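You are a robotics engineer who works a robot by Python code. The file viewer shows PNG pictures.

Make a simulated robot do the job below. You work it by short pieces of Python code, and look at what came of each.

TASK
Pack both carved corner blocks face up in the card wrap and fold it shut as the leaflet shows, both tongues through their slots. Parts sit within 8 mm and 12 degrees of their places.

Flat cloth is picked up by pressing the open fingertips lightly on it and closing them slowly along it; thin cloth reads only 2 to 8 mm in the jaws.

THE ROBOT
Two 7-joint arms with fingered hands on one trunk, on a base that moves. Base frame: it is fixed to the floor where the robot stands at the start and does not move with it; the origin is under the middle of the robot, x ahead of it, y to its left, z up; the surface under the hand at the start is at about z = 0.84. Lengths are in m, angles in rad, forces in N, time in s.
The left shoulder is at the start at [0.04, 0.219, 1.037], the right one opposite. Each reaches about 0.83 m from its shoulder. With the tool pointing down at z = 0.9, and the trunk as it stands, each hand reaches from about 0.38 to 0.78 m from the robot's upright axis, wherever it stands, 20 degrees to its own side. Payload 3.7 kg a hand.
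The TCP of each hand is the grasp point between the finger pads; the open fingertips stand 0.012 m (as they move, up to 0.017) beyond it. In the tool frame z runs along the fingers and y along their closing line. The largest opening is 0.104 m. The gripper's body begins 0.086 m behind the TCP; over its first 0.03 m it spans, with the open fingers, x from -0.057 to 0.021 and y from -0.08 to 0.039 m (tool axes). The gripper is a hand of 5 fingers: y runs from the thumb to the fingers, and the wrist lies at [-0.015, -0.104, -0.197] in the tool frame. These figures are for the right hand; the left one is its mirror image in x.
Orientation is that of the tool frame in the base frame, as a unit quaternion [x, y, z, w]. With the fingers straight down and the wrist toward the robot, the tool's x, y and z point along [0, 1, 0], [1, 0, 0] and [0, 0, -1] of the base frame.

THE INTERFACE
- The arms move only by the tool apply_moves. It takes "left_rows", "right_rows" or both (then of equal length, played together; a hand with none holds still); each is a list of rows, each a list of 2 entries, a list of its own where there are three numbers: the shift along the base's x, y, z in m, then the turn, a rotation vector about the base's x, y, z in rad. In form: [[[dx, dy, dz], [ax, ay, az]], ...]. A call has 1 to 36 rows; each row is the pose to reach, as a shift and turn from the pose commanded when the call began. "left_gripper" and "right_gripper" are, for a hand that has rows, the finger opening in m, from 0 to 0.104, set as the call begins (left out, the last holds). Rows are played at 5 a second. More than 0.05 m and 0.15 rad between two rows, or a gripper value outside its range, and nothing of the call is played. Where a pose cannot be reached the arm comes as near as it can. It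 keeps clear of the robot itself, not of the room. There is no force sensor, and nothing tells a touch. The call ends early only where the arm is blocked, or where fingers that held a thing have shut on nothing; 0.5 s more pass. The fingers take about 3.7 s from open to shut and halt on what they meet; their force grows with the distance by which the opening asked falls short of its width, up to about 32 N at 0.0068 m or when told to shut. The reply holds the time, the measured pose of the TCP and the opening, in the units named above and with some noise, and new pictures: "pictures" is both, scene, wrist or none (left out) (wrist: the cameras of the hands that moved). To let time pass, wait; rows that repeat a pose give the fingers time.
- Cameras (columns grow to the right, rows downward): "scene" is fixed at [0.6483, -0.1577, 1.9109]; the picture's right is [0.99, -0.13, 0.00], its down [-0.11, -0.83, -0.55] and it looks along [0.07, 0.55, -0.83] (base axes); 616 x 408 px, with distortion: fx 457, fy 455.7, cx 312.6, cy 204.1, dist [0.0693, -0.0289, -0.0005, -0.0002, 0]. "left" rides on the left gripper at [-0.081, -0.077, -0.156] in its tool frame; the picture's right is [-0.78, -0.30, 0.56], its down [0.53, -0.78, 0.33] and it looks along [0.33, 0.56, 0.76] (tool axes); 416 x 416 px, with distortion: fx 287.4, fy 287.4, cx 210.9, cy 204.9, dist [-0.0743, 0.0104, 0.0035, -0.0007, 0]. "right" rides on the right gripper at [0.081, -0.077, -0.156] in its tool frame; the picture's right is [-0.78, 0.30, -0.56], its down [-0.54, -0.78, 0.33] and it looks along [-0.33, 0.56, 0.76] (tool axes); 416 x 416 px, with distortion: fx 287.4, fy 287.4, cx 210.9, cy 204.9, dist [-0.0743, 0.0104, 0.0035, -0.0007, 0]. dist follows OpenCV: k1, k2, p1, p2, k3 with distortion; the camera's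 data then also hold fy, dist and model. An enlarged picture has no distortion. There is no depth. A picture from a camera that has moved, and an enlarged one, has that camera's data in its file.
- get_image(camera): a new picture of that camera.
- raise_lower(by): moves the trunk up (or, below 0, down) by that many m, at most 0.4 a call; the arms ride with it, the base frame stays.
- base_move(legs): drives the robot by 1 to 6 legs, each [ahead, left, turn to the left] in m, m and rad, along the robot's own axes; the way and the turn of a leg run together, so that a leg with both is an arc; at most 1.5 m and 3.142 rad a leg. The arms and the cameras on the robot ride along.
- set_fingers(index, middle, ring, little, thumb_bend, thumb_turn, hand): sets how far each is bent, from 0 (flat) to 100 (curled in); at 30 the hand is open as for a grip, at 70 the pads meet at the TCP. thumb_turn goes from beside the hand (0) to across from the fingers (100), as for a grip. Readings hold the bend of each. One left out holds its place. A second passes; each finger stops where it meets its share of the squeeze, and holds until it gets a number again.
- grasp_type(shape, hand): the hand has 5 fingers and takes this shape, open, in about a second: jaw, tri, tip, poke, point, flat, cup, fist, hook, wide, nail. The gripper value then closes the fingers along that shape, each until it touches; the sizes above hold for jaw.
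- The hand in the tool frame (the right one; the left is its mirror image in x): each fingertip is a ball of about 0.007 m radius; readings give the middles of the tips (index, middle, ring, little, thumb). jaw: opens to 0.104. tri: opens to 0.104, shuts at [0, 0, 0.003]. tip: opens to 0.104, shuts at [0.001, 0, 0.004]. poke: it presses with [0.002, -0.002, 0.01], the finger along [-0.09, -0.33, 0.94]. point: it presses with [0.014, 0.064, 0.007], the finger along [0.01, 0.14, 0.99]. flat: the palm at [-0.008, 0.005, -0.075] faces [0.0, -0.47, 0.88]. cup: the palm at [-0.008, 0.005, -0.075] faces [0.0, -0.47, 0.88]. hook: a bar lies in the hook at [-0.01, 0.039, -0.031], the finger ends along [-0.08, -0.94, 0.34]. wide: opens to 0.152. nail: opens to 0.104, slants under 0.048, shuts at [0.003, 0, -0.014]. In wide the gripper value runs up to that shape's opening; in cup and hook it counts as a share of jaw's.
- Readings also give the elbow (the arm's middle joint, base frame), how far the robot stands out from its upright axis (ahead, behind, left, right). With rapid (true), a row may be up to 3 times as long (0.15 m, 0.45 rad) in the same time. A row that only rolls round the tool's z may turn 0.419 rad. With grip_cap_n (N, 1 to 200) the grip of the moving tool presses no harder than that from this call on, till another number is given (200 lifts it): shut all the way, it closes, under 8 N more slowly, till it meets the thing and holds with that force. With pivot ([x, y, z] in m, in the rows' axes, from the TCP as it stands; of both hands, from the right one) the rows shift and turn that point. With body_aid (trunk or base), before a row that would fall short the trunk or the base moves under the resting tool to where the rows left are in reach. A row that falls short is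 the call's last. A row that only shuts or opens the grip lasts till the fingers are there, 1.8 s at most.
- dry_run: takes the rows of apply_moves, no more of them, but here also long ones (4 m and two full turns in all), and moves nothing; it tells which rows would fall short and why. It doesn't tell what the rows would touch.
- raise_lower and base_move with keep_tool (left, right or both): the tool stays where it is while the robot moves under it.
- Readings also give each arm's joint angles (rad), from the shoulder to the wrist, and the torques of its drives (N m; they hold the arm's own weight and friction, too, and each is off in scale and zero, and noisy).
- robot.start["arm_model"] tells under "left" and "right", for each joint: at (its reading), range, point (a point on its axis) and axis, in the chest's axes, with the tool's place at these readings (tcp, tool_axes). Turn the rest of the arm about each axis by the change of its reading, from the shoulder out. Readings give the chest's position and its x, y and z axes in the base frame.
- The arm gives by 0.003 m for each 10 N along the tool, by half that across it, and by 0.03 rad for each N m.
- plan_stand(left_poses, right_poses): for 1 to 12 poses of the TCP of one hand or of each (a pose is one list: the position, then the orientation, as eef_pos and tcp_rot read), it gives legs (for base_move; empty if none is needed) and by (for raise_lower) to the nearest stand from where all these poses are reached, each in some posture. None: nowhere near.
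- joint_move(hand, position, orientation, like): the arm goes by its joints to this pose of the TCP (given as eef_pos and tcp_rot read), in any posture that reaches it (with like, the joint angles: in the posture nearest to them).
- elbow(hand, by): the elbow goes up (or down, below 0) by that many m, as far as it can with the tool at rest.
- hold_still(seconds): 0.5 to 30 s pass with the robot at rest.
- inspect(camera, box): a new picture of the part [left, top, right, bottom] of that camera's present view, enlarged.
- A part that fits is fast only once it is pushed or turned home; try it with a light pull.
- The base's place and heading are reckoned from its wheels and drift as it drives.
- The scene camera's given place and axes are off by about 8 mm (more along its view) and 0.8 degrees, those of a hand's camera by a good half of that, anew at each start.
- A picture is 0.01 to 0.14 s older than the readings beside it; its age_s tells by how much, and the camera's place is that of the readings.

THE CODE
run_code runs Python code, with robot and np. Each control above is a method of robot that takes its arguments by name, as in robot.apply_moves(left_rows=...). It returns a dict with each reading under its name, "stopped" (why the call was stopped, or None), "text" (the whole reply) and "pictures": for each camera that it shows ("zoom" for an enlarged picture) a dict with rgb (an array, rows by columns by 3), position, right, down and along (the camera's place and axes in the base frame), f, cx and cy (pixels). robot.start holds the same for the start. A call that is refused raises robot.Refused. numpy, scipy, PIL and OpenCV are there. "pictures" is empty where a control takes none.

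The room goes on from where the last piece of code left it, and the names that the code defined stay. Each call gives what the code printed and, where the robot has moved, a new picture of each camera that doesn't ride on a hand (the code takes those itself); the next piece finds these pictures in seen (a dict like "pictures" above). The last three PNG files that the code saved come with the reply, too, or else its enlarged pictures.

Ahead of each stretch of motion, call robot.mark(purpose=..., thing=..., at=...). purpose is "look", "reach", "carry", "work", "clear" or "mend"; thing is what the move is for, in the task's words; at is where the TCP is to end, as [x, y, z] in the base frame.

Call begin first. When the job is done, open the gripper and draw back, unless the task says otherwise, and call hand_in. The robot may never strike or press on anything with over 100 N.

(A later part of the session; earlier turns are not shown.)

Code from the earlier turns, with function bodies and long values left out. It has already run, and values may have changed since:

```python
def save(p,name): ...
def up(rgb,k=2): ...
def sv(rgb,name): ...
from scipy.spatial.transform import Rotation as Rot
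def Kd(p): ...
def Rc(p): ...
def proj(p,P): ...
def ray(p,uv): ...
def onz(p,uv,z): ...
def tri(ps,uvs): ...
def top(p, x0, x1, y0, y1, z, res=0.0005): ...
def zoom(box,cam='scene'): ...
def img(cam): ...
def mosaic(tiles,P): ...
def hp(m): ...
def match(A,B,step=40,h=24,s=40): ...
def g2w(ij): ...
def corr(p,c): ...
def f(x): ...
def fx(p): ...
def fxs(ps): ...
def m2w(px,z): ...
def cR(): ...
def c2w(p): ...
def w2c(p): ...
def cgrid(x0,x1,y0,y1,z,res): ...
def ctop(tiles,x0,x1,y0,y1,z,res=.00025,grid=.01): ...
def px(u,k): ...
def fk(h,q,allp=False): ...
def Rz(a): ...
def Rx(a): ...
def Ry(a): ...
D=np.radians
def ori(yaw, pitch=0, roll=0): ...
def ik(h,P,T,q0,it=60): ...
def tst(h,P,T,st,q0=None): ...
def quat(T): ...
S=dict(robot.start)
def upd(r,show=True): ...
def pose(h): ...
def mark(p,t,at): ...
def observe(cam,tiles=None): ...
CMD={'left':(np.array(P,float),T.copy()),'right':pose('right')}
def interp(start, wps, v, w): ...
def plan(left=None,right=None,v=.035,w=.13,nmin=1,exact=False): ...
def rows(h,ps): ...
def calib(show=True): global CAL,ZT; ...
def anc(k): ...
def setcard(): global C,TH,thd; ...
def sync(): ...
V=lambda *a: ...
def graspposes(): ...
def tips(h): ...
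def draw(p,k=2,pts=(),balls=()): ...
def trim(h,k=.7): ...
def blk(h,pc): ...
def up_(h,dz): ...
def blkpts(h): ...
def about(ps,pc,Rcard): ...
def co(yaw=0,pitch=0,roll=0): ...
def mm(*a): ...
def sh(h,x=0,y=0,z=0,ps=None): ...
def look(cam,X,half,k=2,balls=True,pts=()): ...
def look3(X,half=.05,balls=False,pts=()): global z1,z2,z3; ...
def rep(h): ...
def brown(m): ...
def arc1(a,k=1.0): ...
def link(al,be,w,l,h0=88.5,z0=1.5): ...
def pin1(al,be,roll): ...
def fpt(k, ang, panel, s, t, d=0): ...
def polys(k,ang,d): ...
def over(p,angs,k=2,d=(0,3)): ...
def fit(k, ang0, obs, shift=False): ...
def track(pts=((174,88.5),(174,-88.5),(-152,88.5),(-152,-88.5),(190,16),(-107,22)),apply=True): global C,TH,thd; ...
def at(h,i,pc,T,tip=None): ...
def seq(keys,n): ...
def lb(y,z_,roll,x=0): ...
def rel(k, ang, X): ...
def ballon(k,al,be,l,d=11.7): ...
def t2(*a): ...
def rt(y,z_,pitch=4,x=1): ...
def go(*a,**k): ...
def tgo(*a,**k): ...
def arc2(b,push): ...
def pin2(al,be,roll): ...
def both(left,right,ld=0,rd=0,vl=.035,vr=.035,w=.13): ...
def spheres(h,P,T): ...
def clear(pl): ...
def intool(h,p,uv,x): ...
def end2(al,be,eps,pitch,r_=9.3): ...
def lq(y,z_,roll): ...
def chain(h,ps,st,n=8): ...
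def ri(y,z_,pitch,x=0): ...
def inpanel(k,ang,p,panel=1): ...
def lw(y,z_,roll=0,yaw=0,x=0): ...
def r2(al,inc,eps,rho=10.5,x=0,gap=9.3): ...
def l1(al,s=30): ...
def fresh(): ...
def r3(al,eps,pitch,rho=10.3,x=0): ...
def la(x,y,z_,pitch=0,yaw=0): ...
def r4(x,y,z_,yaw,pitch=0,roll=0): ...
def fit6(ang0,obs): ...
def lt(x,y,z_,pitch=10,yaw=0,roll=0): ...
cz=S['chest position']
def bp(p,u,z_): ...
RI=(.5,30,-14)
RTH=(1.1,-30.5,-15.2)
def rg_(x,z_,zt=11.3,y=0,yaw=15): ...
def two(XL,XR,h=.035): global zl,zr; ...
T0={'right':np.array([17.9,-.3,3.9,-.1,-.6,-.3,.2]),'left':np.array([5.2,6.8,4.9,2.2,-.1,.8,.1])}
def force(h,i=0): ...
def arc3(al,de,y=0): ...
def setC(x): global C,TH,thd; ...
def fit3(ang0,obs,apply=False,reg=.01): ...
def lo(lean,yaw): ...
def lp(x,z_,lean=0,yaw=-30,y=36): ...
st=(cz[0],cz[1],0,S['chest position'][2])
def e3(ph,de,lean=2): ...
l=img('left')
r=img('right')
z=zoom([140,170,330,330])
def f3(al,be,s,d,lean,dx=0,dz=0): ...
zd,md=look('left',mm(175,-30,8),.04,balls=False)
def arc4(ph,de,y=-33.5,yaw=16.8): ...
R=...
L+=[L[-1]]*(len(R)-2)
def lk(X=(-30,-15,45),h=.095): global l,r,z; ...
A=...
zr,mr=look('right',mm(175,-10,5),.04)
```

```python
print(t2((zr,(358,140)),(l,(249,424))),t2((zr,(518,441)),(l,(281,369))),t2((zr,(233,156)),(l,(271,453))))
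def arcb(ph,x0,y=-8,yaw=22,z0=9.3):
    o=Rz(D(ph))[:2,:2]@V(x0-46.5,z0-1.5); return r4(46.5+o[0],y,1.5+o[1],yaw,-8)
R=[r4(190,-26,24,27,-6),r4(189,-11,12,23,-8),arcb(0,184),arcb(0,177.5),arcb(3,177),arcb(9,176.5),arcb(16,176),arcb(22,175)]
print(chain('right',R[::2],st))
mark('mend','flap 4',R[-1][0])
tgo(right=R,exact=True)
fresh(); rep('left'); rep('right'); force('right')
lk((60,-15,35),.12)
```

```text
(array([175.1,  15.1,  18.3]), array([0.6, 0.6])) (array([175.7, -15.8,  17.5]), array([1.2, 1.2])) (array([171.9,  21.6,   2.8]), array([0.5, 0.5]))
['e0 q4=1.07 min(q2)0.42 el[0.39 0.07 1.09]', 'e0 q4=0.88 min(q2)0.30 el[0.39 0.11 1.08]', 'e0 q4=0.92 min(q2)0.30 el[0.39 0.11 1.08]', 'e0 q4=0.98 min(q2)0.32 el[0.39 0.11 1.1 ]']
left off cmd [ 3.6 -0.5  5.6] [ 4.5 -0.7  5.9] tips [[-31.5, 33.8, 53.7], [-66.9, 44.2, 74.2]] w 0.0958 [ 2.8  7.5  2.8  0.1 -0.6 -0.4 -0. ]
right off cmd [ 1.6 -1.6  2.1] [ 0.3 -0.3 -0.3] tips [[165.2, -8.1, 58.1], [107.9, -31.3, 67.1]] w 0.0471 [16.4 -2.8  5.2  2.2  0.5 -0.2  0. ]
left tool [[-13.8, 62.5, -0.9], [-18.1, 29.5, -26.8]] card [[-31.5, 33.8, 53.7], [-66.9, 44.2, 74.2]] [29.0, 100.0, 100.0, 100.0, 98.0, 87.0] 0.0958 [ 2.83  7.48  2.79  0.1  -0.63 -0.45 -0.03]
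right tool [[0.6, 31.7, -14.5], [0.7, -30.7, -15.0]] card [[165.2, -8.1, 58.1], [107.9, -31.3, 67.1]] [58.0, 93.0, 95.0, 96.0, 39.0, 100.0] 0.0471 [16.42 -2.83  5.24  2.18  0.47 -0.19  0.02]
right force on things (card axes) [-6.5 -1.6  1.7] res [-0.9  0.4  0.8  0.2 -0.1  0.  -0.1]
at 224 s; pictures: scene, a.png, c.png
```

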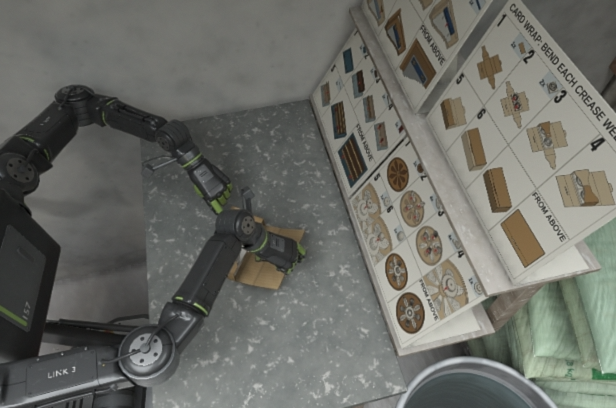

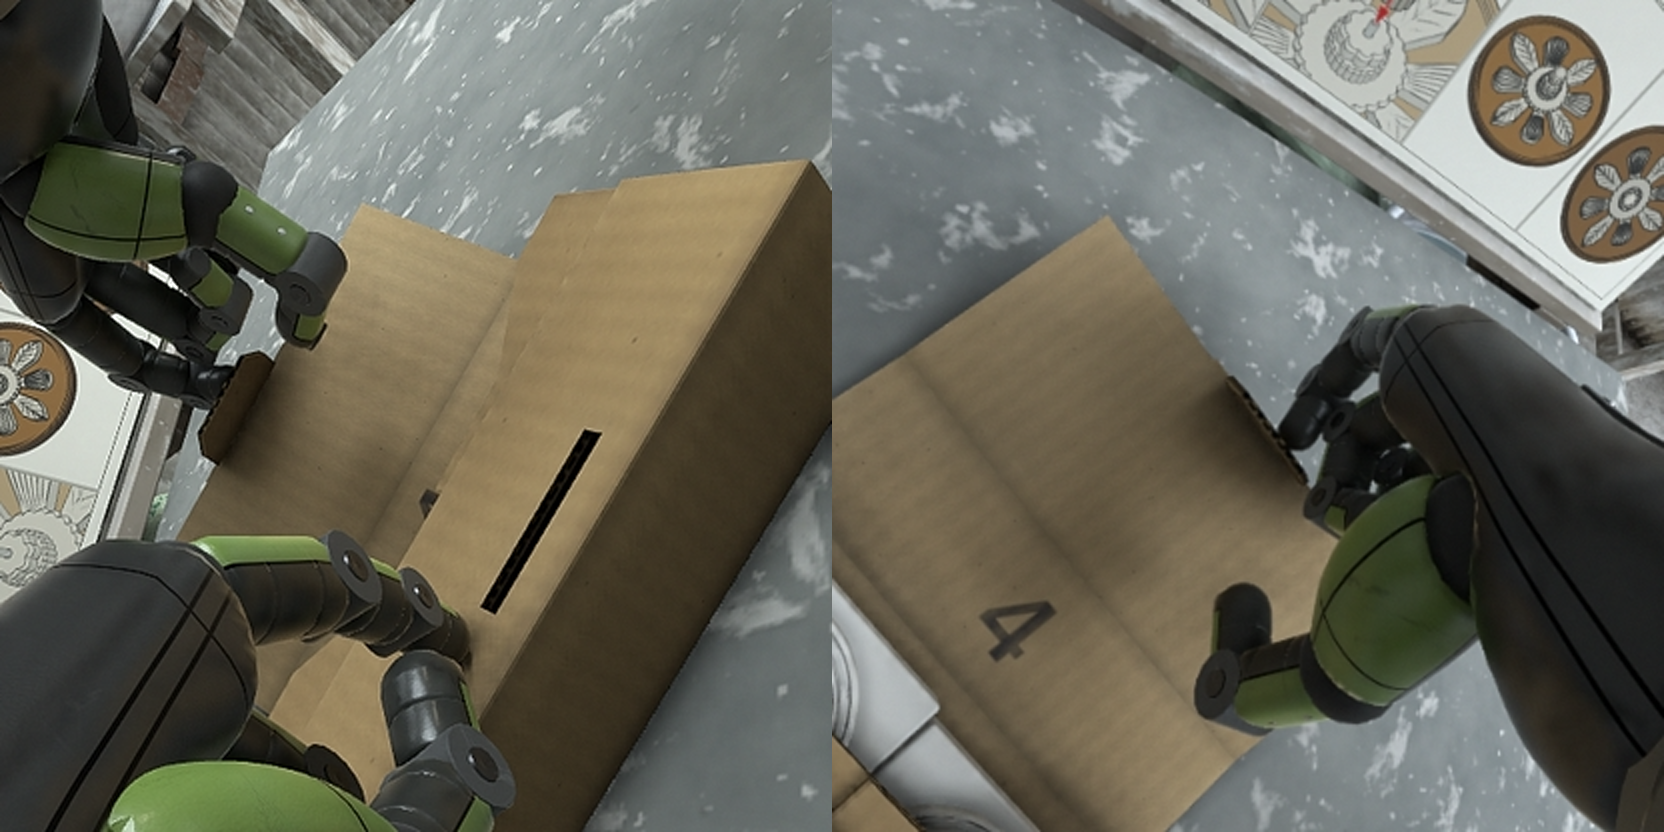

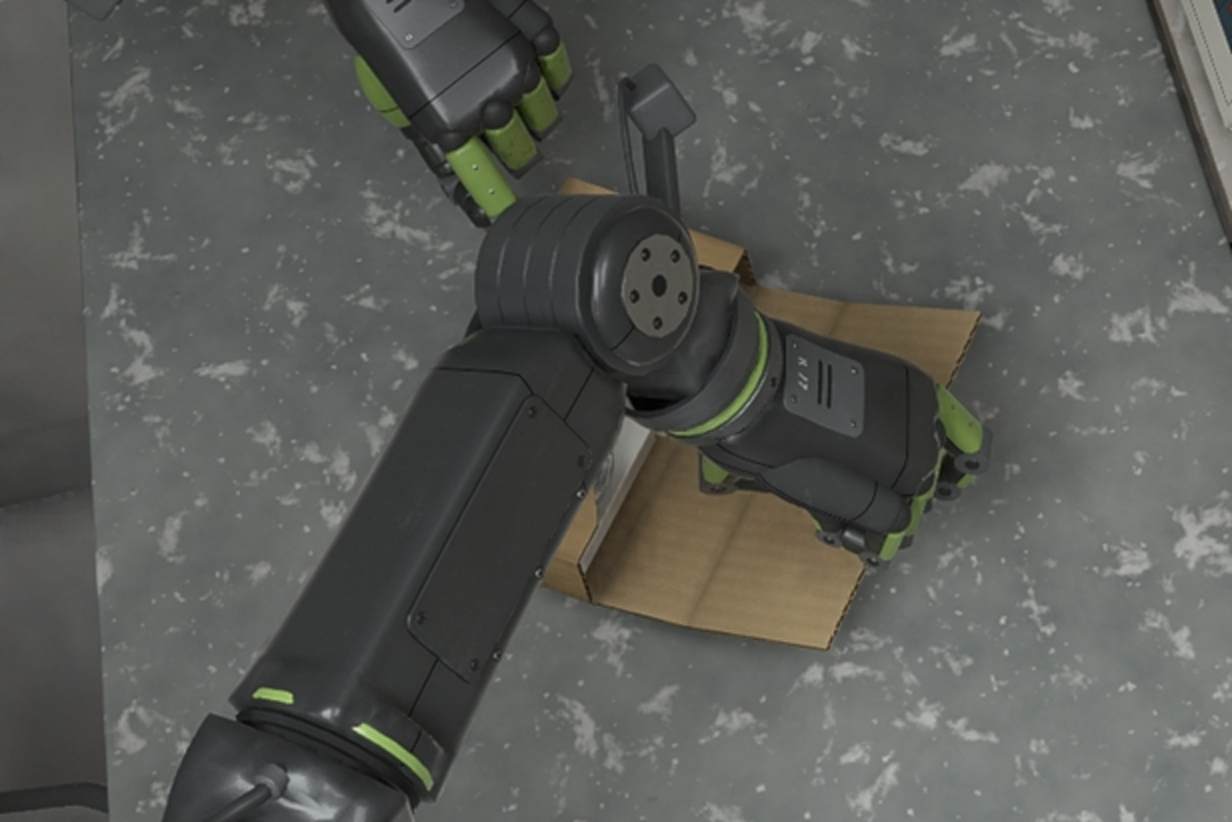

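```python
A=fit3({3:[88,92],4:[14,15,95]},[(l,(622,181),3,1,60.5,-88.5,3),(l,(809,159),3,1,-.5,-88.5,3),(l,(585,429),3,1,19.5,-22.7,3),(l,(496,614),3,1,12.5,22.7,3),(z,(567,177),3,1,-.5,88.5,3),(z,(591,603),4,0,0,-88.5,3),(z,(745,247),1,1,2,45.3,3),(l,(553,195),2,1,-1,45.3,3),
 (z,(979,311),4,1,78.2,88.5,0),(z,(827,648),4,1,78.2,-88.5,0),(r,(1107-832,214),4,1,78.2,88.5,0),(l,(362,205),4,1,78.2,-88.5,0),(r,(907-832,354),4,1,0,88.5,0),(z,(686,621),4,1,0,-88.5,0),(l,(201,433),4,2,15.2,16.2,0),(l,(246,355),4,2,15.2,-16.2,0)],True)
print(fpt(4,A[4],1,78.2,0,3), fpt(4,A[4]/2,1,78.2,0,3))
def f4(al,be,s,d,yaw,pitch=0,dx=0,dz=0,y=-46):
    p=fpt(4,[al,be],1,s,0,d); return r4(p[0]+dx,y,p[2]+dz,yaw,pitch)
R1=[r4(175,-10,48,24,-10),r4(185,-20,35,29,-12),r4(185,-37,23,34,-12),r4(179,-46,19,38,-12)]
ST=[(12,11,75,10.3,42,-12),(24,17,73,10.3,47,-10),(37,23,71,10.3,52,-8),(50,26,69,10.3,57,-6),(63,27,67,10.3,62,-4),(76,28,66,10.3,67,-2),(89,30,65,10.5,72,0),(91,45,64,11,76,0),(91,60,63,12,80,0)]
R2=[f4(*a_,dx=-1.5) for a_ in ST]
for a_,(P,T) in zip(ST,R2): print(a_[:2],np.round(w2c(P+T@V(*RI)/1000)*1000),'thumb',inpanel(4,a_[:2],w2c(P+T@V(*RTH)/1000)*1000),'thumb joint',inpanel(4,a_[:2],w2c(P+T@V(0,-.052,-.026))*1000))
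print('\n'.join(chain('right',R1+R2,(cz[0],cz[1],0,S['chest position'][2]),3)))
clear(dict(left=[CMD['left']]*13,right=R1+R2))
r_=go(right=R1+R2,exact=True,dry=True)
```

```text
{3: array([91.1, 89. ]), 4: array([14.8, 10.6, 81.6])} base [-3.1  0.2 -0.2] res [ 0.2 -0.3  0.2  0.1 -0.   0.3  0.6 -0.2  0.7 -0.4  2.5  0.5 -0.4 -0.8  1.4 -0.6  0.3  0.1 -0.6  0.   0.4 -0.9  1.1 -0.7 -1.3 -0.8 -0.7  1.5  0.
  0.6 -0.6  0.5]
off start [13.4 22.9  0. ] thd -28.1
[165.5851   0.      46.0002] [172.1151   0.      23.4366]
(12, 11) [166. -46.  33.] thumb [ 38.3 -85.  -20.2] thumb joint [ 32.  -98.4 -39.2]
(24, 17) [151. -46.  62.] thumb [ 48.6 -89.  -26.4] thumb joint [  48.7 -103.9  -45.3]
(37, 23) [128. -46.  88.] thumb [ 59.9 -92.7 -28.1] thumb joint [  66.1 -109.   -44.7]
(50, 26) [102. -46. 103.] thumb [ 67.9 -96.  -25.2] thumb joint [  78.1 -113.6  -38.1]
(63, 27) [ 77. -46. 111.] thumb [ 72.4 -98.9 -20. ] thumb joint [  84.7 -117.7  -28.8]
(76, 28) [ 50. -46. 114.] thumb [  75.4 -101.4  -13.8] thumb joint [  88.4 -121.2  -18. ]
(89, 30) [ 23. -46. 111.] thumb [  76.1 -103.4   -7.1] thumb joint [  88.3 -124.1   -6.7]
(91, 45) [  6. -46. 101.] thumb [  76.9 -104.6    0.2] thumb joint [  87.3 -125.7    5.1]
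(91, 60) [ -5. -46.  89.] thumb [  74.6 -105.5    6.9] thumb joint [  82.2 -126.8   15.1]
e0 q4=0.96 min(q2)0.32 el[0.39 0.1  1.1 ]
e0 q4=0.95 min(q2)0.37 el[0.39 0.09 1.09]
e0 q4=1.06 min(q2)0.45 el[0.39 0.06 1.08]
e0 q4=1.14 min(q2)0.50 el[0.39 0.05 1.08]
e0 q4=1.21 min(q2)0.53 el[0.39 0.04 1.09]
e0 q4=1.32 min(q2)0.57 el[0.39 0.03 1.1 ]
e0 q4=1.43 min(q2)0.60 el[0.39 0.02 1.11]
e0 q4=1.54 min(q2)0.62 el[0.39 0.01 1.11]
e0 q4=1.63 min(q2)0.64 el[0.39 0.   1.11]
e0 q4=1.71 min(q2)0.65 el[0.39 0.   1.11]
e0 q4=1.79 min(q2)0.66 el[ 0.39 -0.    1.1 ]
e0 q4=1.81 min(q7)0.64 el[ 0.39 -0.    1.1 ]
e0 q4=1.81 min(q7)0.58 el[ 0.39 -0.    1.09]
hand-hand gap mm [111, 122, 122, 121, 125, 133, 142, 144, 125, 104, 83, 67, 56]
13 rows: every row is in reach
right fingertips at the last pose, as now bent (base frame): [[0.485, 0.407, 0.929], [0.47, 0.372, 0.962], [0.481, 0.36, 0.97], [0.49, 0.352, 0.977], [0.446, 0.357, 0.93]]
at 224 s; pictures: scene
```

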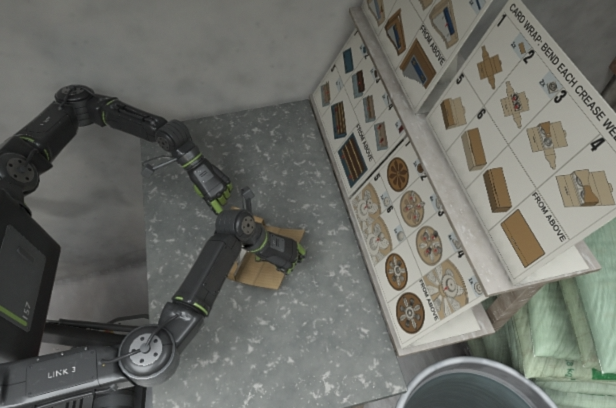

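```python
R1=[r4(175,-11,47,25,-9),r4(184,-22,35,31,-10),r4(185,-38,26,37,-10),r4(183,-46,24,42,-10)]
mark('reach','edge of flap 4',R1[-1][0])
tgo(right=R1,exact=True)
fresh(); rep('right'); T0['right']=np.array(S['right_joint torques'])
lk((120,-25,30),.12)
```

```text
left off cmd [ 2.5 -1.4  5.8] [ 4.2 -0.1  5.7] tips [[-29.6, 34.0, 52.7], [-64.7, 43.5, 74.2]] w 0.0002 [ 3.6  7.6  2.3  0.1 -0.7 -0.4 -0. ]
right off cmd [ 1.9 -0.4 -1.3] [-0.4  0.6 -0.5] tips [[183.9, -45.2, 23.1], [139.3, -85.5, 34.7]] w 0.046 [17.7 -1.   5.7  0.5 -0.4 -0.5  0.1]
right tool [[1.0, 30.5, -14.1], [0.7, -30.7, -15.0]] card [[183.9, -45.2, 23.1], [139.3, -85.5, 34.7]] [62.0, 93.0, 95.0, 96.0, 39.0, 100.0] 0.046 [17.69 -1.05  5.71  0.47 -0.35 -0.48  0.12]
at 226 s; pictures: scene, a.png, c.png
```

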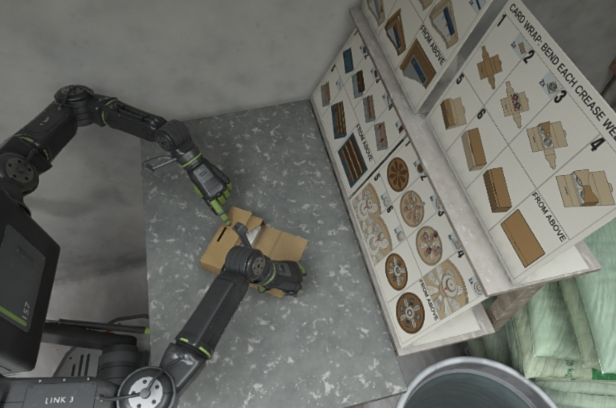

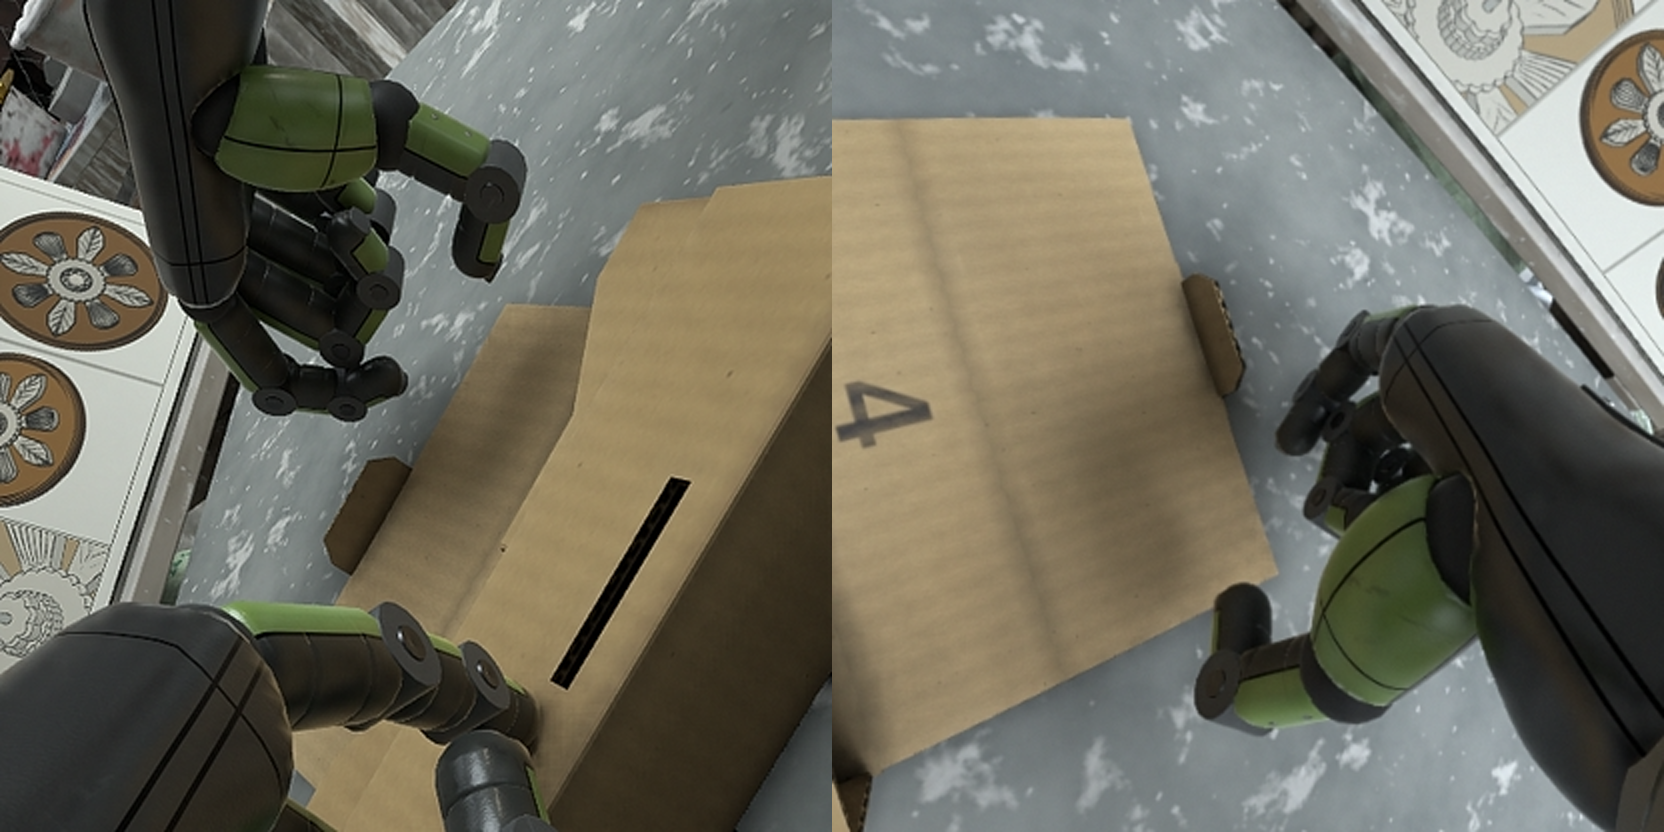

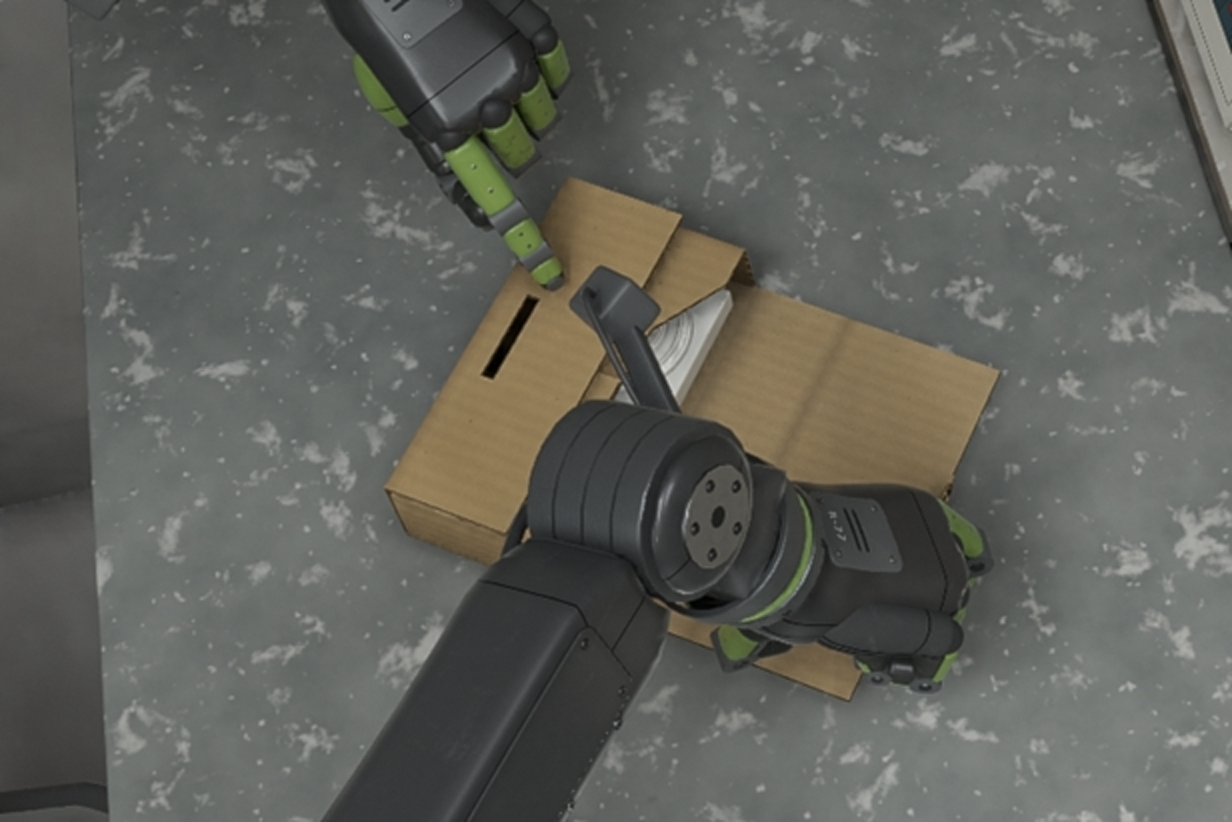

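```python
A=fit3({3:[90,90]},[(l,(717,186),3,1,60.5,-88.5,3),(l,(673,476),3,1,19.5,-22.7,3),(l,(567,690),3,1,12.5,22.7,3),(z,(570,177),3,1,-.5,88.5,3),(z,(683,215),3,1,60.5,88.5,3),(z,(385,487),3,1,-.5,-88.5,3),(l,(640,206),2,1,-1,45.3,3),
 (z,(1000,372),4,1,78.2,88.5,0),(z,(850,701),4,1,78.2,-88.5,0),(r,(1130-832,117),4,1,78.2,88.5,0),(r,(1278-832,574),4,1,78.2,-88.5,0),(l,(506,305),4,1,78.2,-88.5,0),(l,(323,540),4,2,15.2,16.2,0),(l,(368,461),4,2,15.2,-16.2,0)],True)
def t4(al,be,s,d,de,pitch,y=-8,yaw=25):
    p=fpt(4,[al,be,82],2,s,0,d); th=D(al+be*.6); return r4(p[0]-de*np.cos(th),y,p[2]-de*np.sin(th),yaw,pitch)
ST=[(0,0,9,10,-1.5,-8),(0,0,9,10,5,-8),(2,1.5,8.7,10,5.5,-8),(7,5,8,10,5.5,-10),(13,10,7,10,5.5,-13),(19,17,6,10.3,5.5,-16),(25,24,5,11.2,5.5,-18),(30,31,4,12,5.5,-19),(35,37,3,12.7,5,-19)]
R=[r4(190,-30,16,35,-9),r4(189,-13,11,28,-8)]+[t4(*a_) for a_ in ST]
for P,T in R: print(np.round(w2c(P+T@V(*RI)/1000)*1000,1))
print('\n'.join(chain('right',R,(cz[0],cz[1],0,S['chest position'][2]),3)))
r_=go(right=R,exact=True,dry=True)
```

```text
{3: array([90.3, 89.6])} base [-0.   0.4 -0.5] res [ 0.2 -0.1 -0.2  0.2  0.7 -0.4 -0.3 -1.   0.8 -0.4  0.4 -0.2  0.7 -1.2  0.8 -1.6  0.4 -1.2  0.3 -0.   1.4 -1.   0.9 -0.8  1.5  0.1  1.7 -0.3]
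off start [13.5 23.3  0. ] thd -28.6
[190. -30.  16.]
[189. -13.  11.]
[185.7  -8.    9.2]
[179.2  -8.    9.2]
[178.   -8.   15.7]
[174.9  -8.   31.3]
[168.2  -8.   50.2]
[157.   -8.   70.1]
[142.7  -8.   87.8]
[127.  -8. 101.]
[111.   -8.  111.1]
e0 q4=1.07 min(q2)0.46 el[0.39 0.06 1.08]
e0 q4=0.96 min(q2)0.36 el[0.39 0.09 1.08]
e0 q4=0.91 min(q2)0.32 el[0.39 0.11 1.08]
e0 q4=0.94 min(q2)0.32 el[0.39 0.1  1.08]
e0 q4=0.95 min(q2)0.33 el[0.39 0.1  1.08]
e0 q4=0.94 min(q2)0.32 el[0.39 0.11 1.09]
e0 q4=0.91 min(q2)0.30 el[0.39 0.11 1.1 ]
e0 q4=0.90 min(q2)0.29 el[0.39 0.12 1.11]
e0 q4=0.90 min(q2)0.27 el[0.39 0.12 1.12]
e0 q4=0.94 min(q2)0.27 el[0.39 0.12 1.13]
e0 q4=1.00 min(q2)0.27 el[0.39 0.12 1.13]
11 rows: every row is in reach
right fingertips at the last pose, as now bent (base frame): [[0.604, 0.384, 0.951], [0.582, 0.375, 0.993], [0.58, 0.359, 1.002], [0.581, 0.347, 1.009], [0.546, 0.388, 0.972]]
at 226 s; pictures: scene
```

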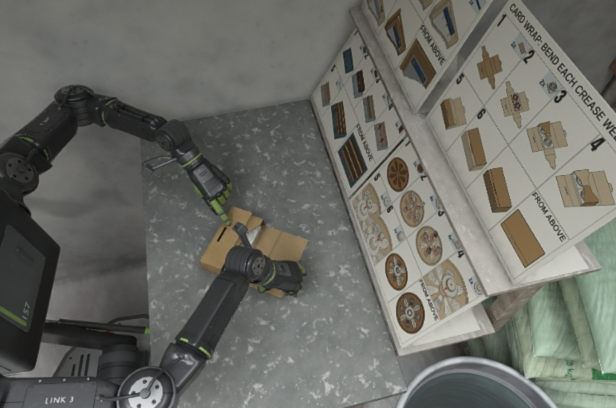

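```python
R=[r4(190,-26,16,35,-9),r4(189,-3,11,28,-8)]+[sh('right',-1,ps=t4(*a_,y=4)) for a_ in ST]
mark('mend','flap 4',R[-1][0])
tgo(right=R,exact=True)
fresh(); rep('left'); rep('right')
lk((90,-10,70),.12)
zr,mr=look('right',tips('right')[0],.04); sv(mr,'b.png')
```

```text
left off cmd [ 2.1 -0.9  6.4] [3.5 0.7 5.3] tips [[-28.7, 33.5, 52.0], [-65.4, 43.2, 74.2]] w 0.0002 [ 4.   6.7  3.2  0.  -0.4 -0.2 -0. ]
right off cmd [-0.1 -1.1  1.5] [-1.  -0.4  0.7] tips [[109.0, 4.6, 111.6], [57.7, -20.7, 132.9]] w 0.0454 [15.5  0.2  4.1 -0.6 -0.3 -0.3  0.1]
left tool [[-13.3, 63.3, 0.8], [-18.1, 29.5, -26.8]] card [[-28.7, 33.5, 52.0], [-65.4, 43.2, 74.2]] [27.0, 100.0, 100.0, 100.0, 98.0, 87.0] 0.0002 [ 4.01  6.66  3.16  0.01 -0.4  -0.18 -0.03]
right tool [[1.9, 30.3, -13.6], [0.7, -30.7, -15.0]] card [[109.0, 4.6, 111.6], [57.7, -20.7, 132.9]] [61.0, 93.0, 95.0, 96.0, 39.0, 100.0] 0.0454 [15.46  0.21  4.07 -0.61 -0.31 -0.32  0.12]
at 229 s; pictures: scene, a.png, c.png, b.png
```

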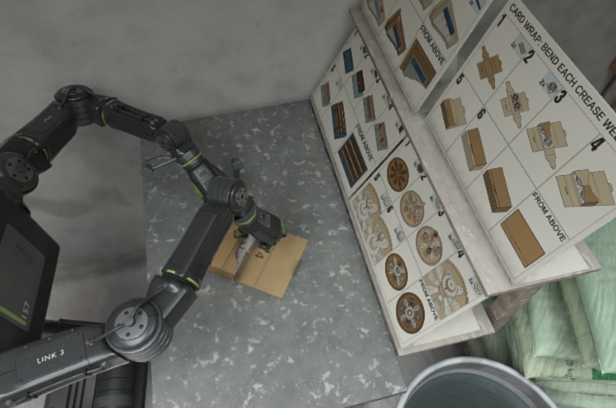

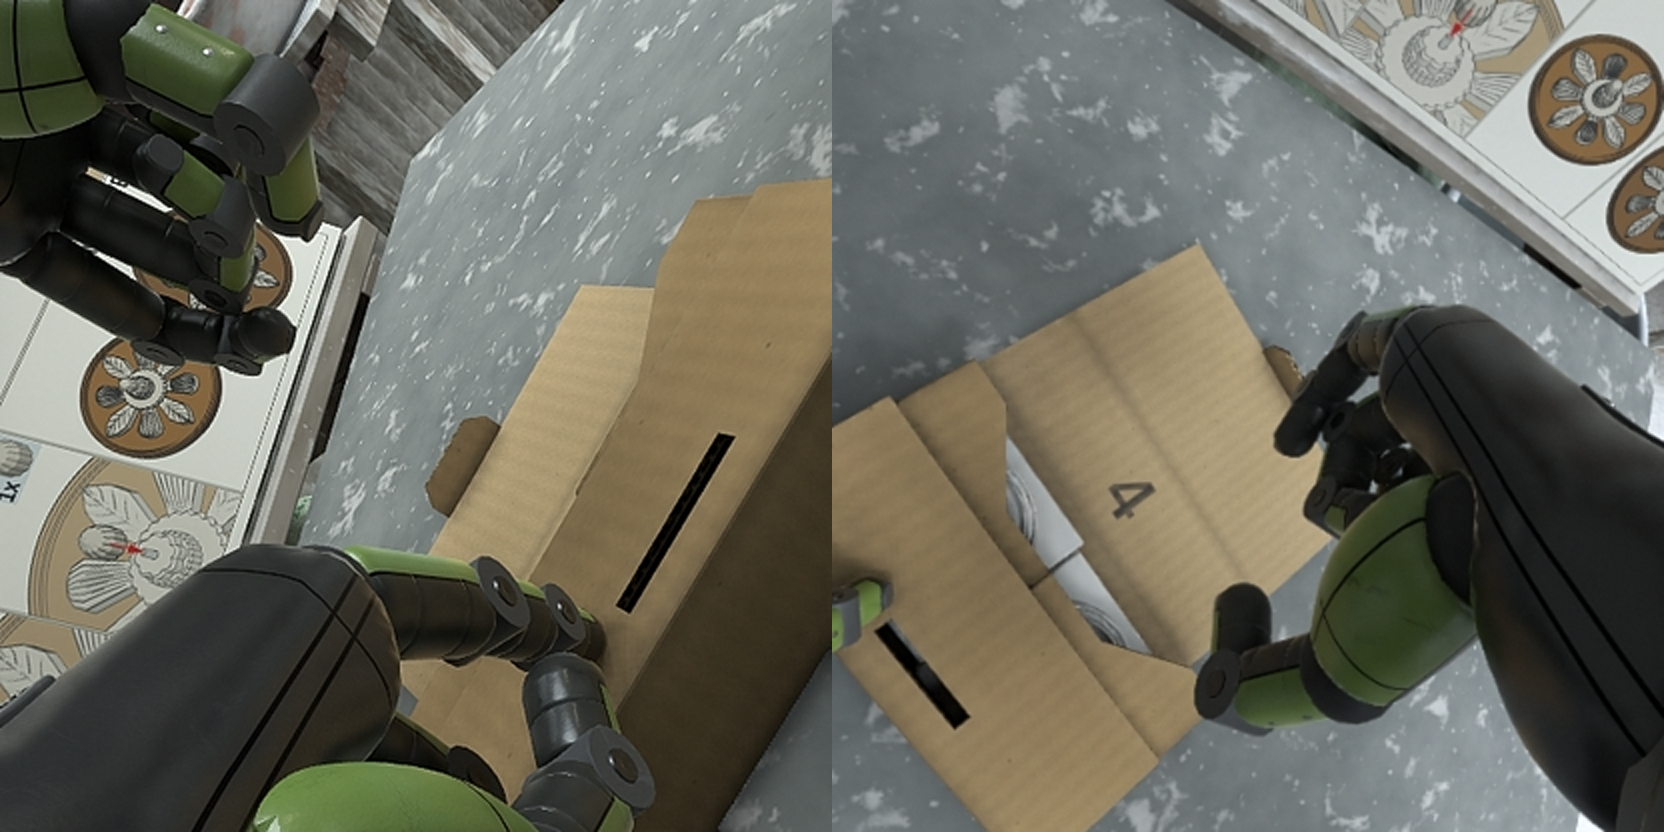

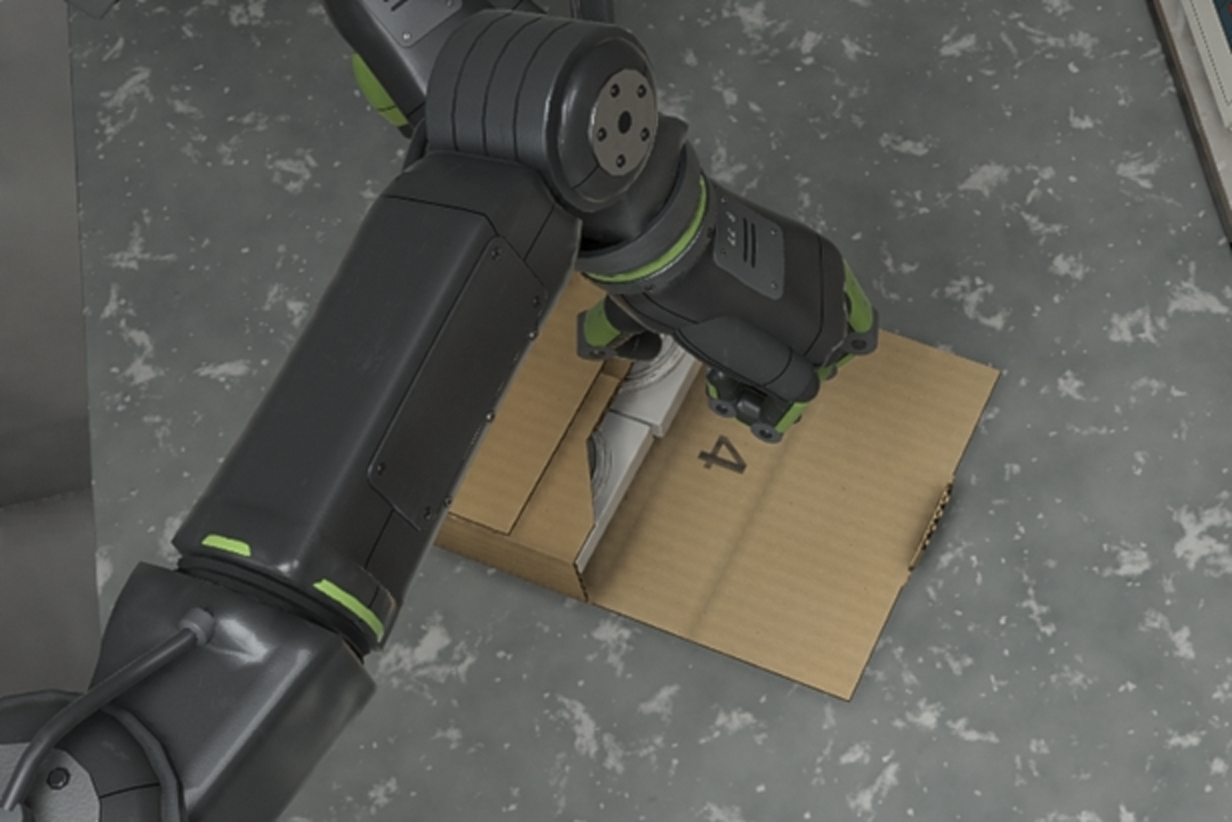

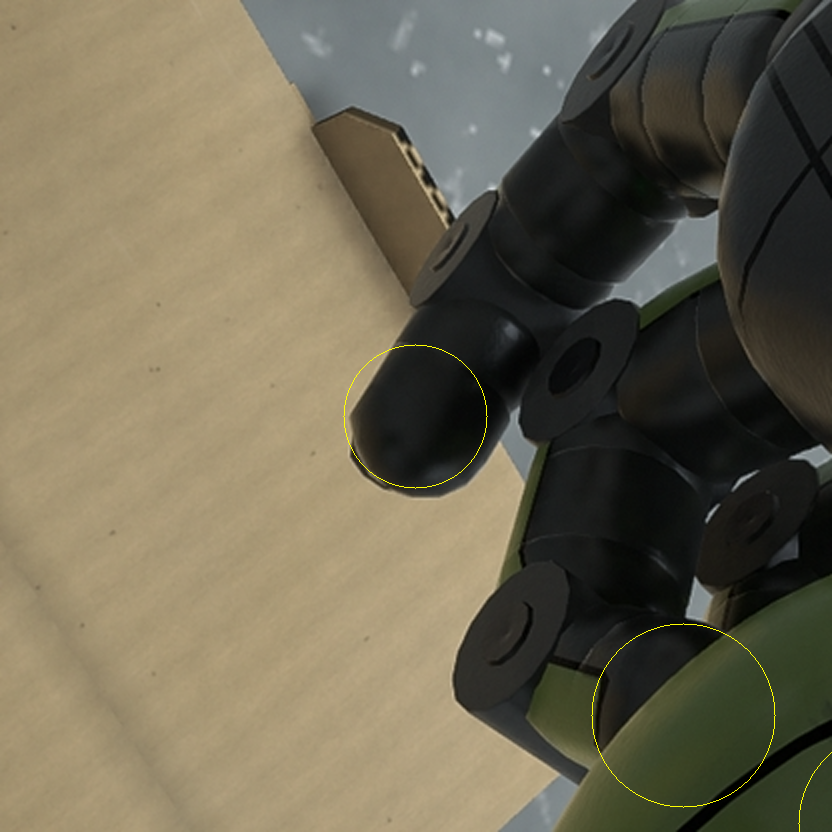

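```python
PTR=(14.3,64.5,-1.5)
def rp(x,y,z_,yaw,pitch=8,tilt=0): return at('right',0,(x,y,z_),cR()@Ry(D(tilt))@cR().T@co(yaw,pitch,0),PTR)
R=[rp(175,-4,85,33,-6),rp(193,-8,36,42,7)]
ps=R+[rp(184,-8,8,42),rp(150,-8,78,48),rp(100,-8,118,58),rp(30,-8,122,70),rp(-10,-8,100,78),rp(-26,-8,60,84)]
print('\n'.join(chain('right',ps,(cz[0],cz[1],0,S['chest position'][2]),3)))
mark('mend','tongue of flap 4',R[-1][0])
tgo(right=R,v=.03,grip_cap_n=200)
upd(robot.grasp_type(shape='point',hand='right'),False)
fresh(); rep('right'); T0['right']=np.array(S['right_joint torques'])
lk((130,-10,30),.1)
```

```text
e0 q4=1.31 min(q2)0.50 el[0.4  0.05 1.14]
e0 q4=1.48 min(q5)0.45 el[0.39 0.   1.1 ]
e0 q4=1.48 min(q5)0.35 el[0.39 0.01 1.08]
e0 q4=1.65 min(q5)0.49 el[ 0.39 -0.01  1.12]
e0 q4=1.77 min(q5)0.60 el[ 0.39 -0.02  1.15]
e0 q4=1.89 min(q4)0.63 el[ 0.39 -0.02  1.15]
e0 q4=1.92 min(q4)0.59 el[ 0.39 -0.02  1.14]
e0 q4=1.89 min(q5)0.57 el[ 0.39 -0.02  1.12]
left off cmd [ 4.3 -0.9  6.9] [ 5.  -1.2  4.3] tips [[-27.7, 32.5, 52.3], [-63.5, 42.3, 74.0]] w 0.0003 [ 3.   7.7  2.5  0.1 -0.5 -0.6 -0.1]
right off cmd [ 1.3 -2.7 -1.3] [ 1.2 -0.5 -1.8] tips [[195.9, -7.9, 35.5], [165.7, -29.3, 55.8]] w 0.0 [16.2 -0.1  6.2 -0.1 -0.7 -0.3  0.1]
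right tool [[14.5, 66.9, -2.3], [18.8, 32.9, -26.9]] card [[195.9, -7.9, 35.5], [165.7, -29.3, 55.8]] [26.0, 97.0, 98.0, 96.0, 100.0, 59.0] 0.0 [16.22 -0.07  6.2  -0.12 -0.68 -0.34  0.1 ]
at 232 s; pictures: scene, a.png, c.png
```

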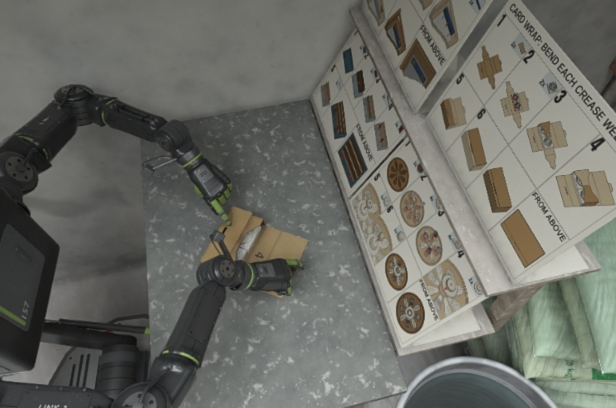

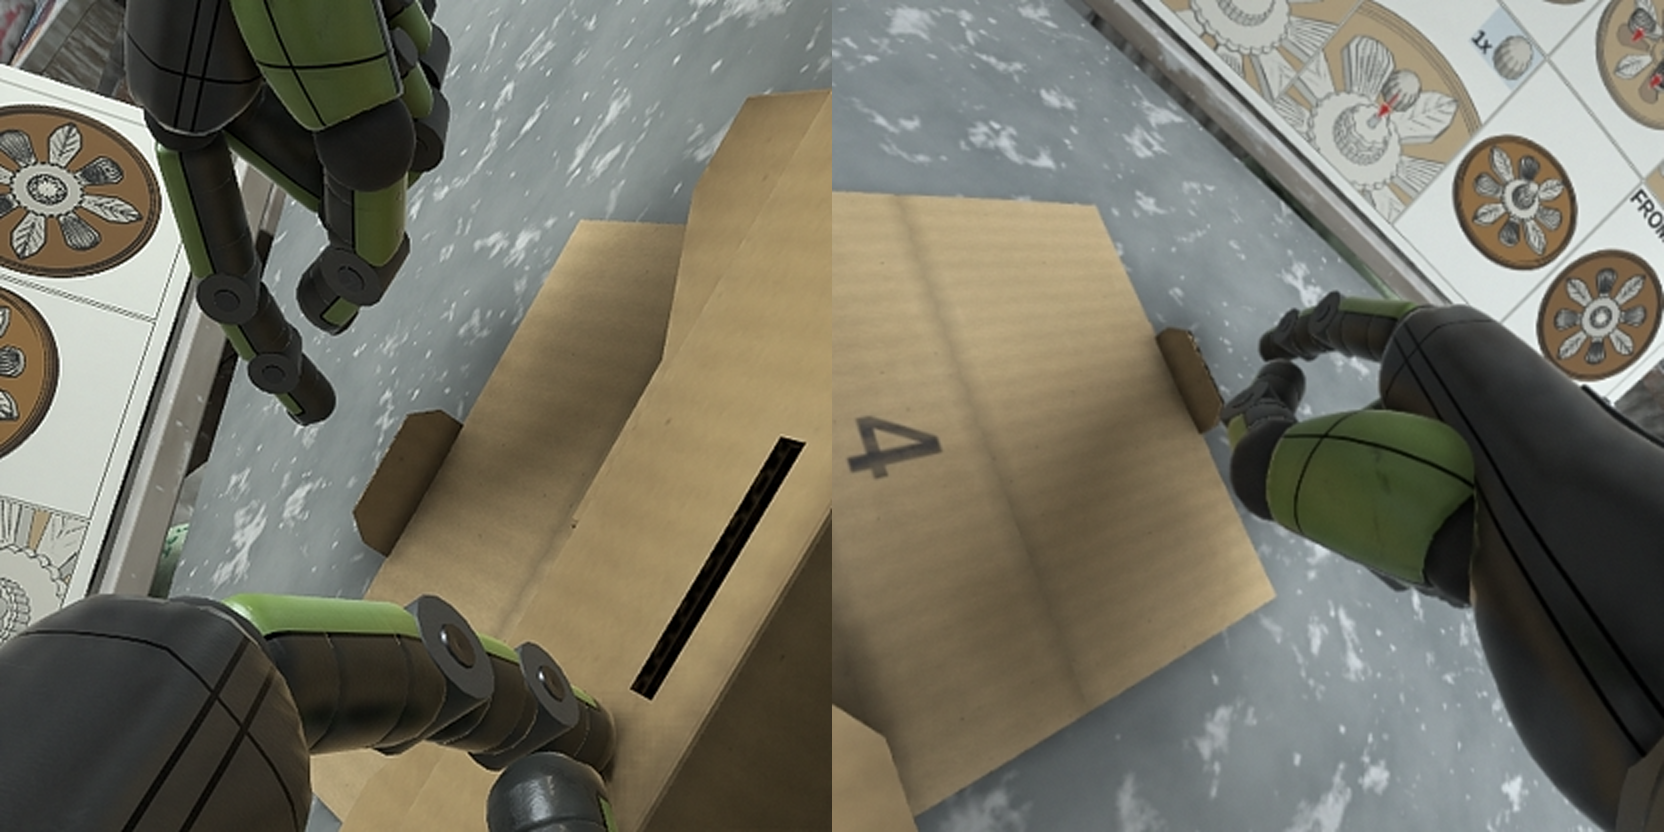

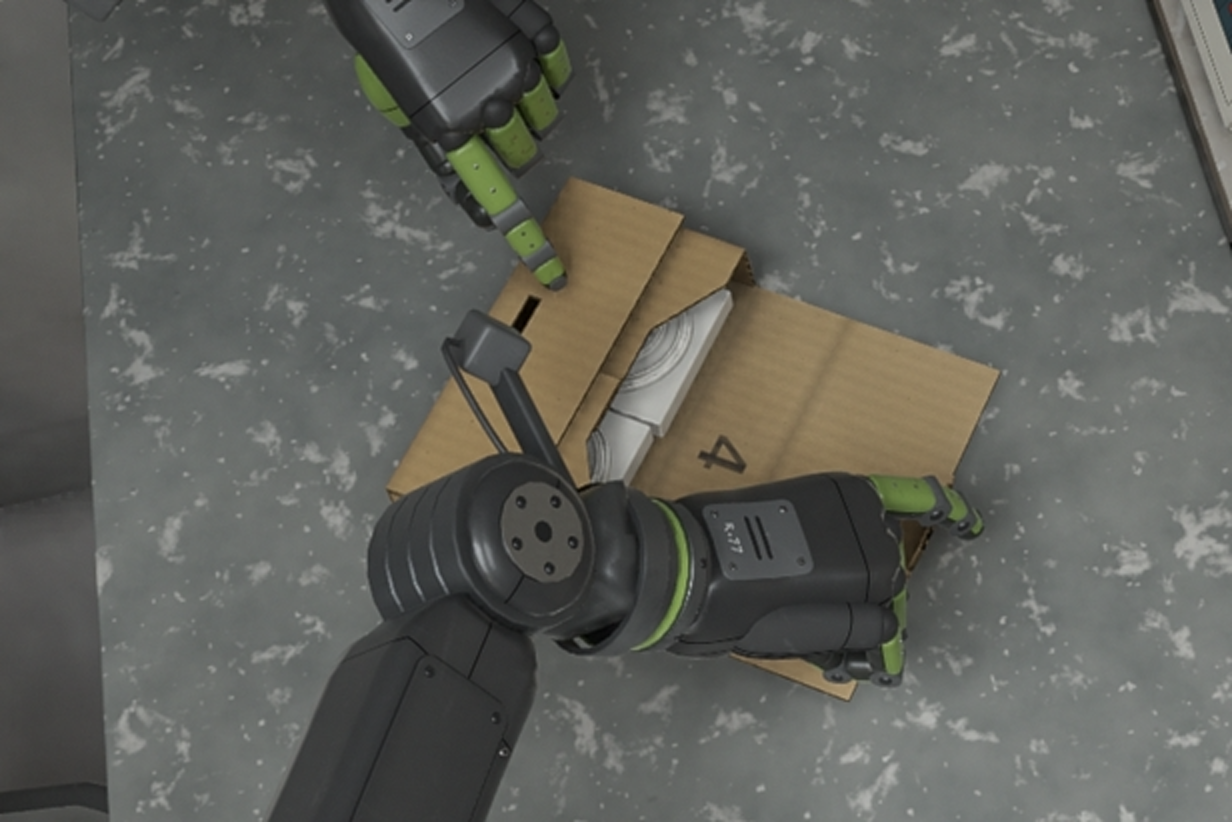

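```python
PTR=(14.5,65.5,-2)
print(t2((l,(353,511)),(r,(1186-832,333))),t2((l,(406,414)),(r,(1222-832,404))),t2((l,(388,557)),(r,(1156-832,337))))
def p4(al,be,de,yaw,tilt=6,y=-4):
    th=al+be; s=8.4-.122*th
    p=fpt(4,[al,be,80],2,s,0,10) if s>0 else fpt(4,[al,be,80],2,0,0,3)+7*V(np.cos(D(58)),0,np.sin(D(58)))
    a=D(al); return rp(p[0]-de*np.cos(a)-1.5,y,p[2]-de*np.sin(a)+1.3,yaw,7,tilt)
R=[rp(191,-5,20,40,7,4),rp(187,-4,10,38,7,6),p4(0,0,1,38),p4(1,1,6.5,38),p4(6,5,7,39),p4(13,11,7,41)]
for P,T in R: print(np.round(w2c(P+T@V(*PTR)/1000)*1000,1))
mark('work','flap 4',rp(-26,-6,60,84)[0])
tgo(right=R,exact=True)
fresh(); rep('right'); force('right')
lk((130,-10,40),.1)
zr,mr=look('right',tips('right')[0],.04); sv(mr,'b.png')
```

```text
(array([177.9,  14.6,  15.9]), array([0.3, 0.3])) (array([178.8, -16.9,  16.1]), array([0.4, 0.4])) (array([174.9,  21.1,   1.5]), array([0.4, 0.4]))
[191.  -5.  20.]
[187.  -4.  10.]
[181.8  -4.    9.6]
[176.   -4.   13.2]
[172.7  -4.   29.3]
[165.1  -4.   51.4]
left off cmd [ 4.3 -0.8  6.9] [ 4.9 -1.3  4.3] tips [[-28.5, 32.3, 52.5], [-63.6, 42.3, 74.0]] w 0.0961 [ 3.   7.5  2.4  0.1 -0.5 -0.8 -0.1]
right off cmd [ 1.3 -0.6  1.5] [ 1.7 -0.3 -2.2] tips [[164.6, -6.8, 49.0], [138.7, -27.2, 74.2]] w 0.0 [15.6 -0.4  6.5 -0.3 -0.6 -0.5  0.1]
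right tool [[13.7, 62.4, -0.4], [17.0, 30.5, -26.7]] card [[164.6, -6.8, 49.0], [138.7, -27.2, 74.2]] [29.0, 100.0, 100.0, 100.0, 98.0, 87.0] 0.0 [15.62 -0.39  6.46 -0.26 -0.55 -0.47  0.14]
right force on things (card axes) [-0.1  0.8 -0.7] res [-0.3  0.1  0.4 -0.3  0.1  0.   0.1]
at 234 s; pictures: scene, a.png, c.png, b.png
```

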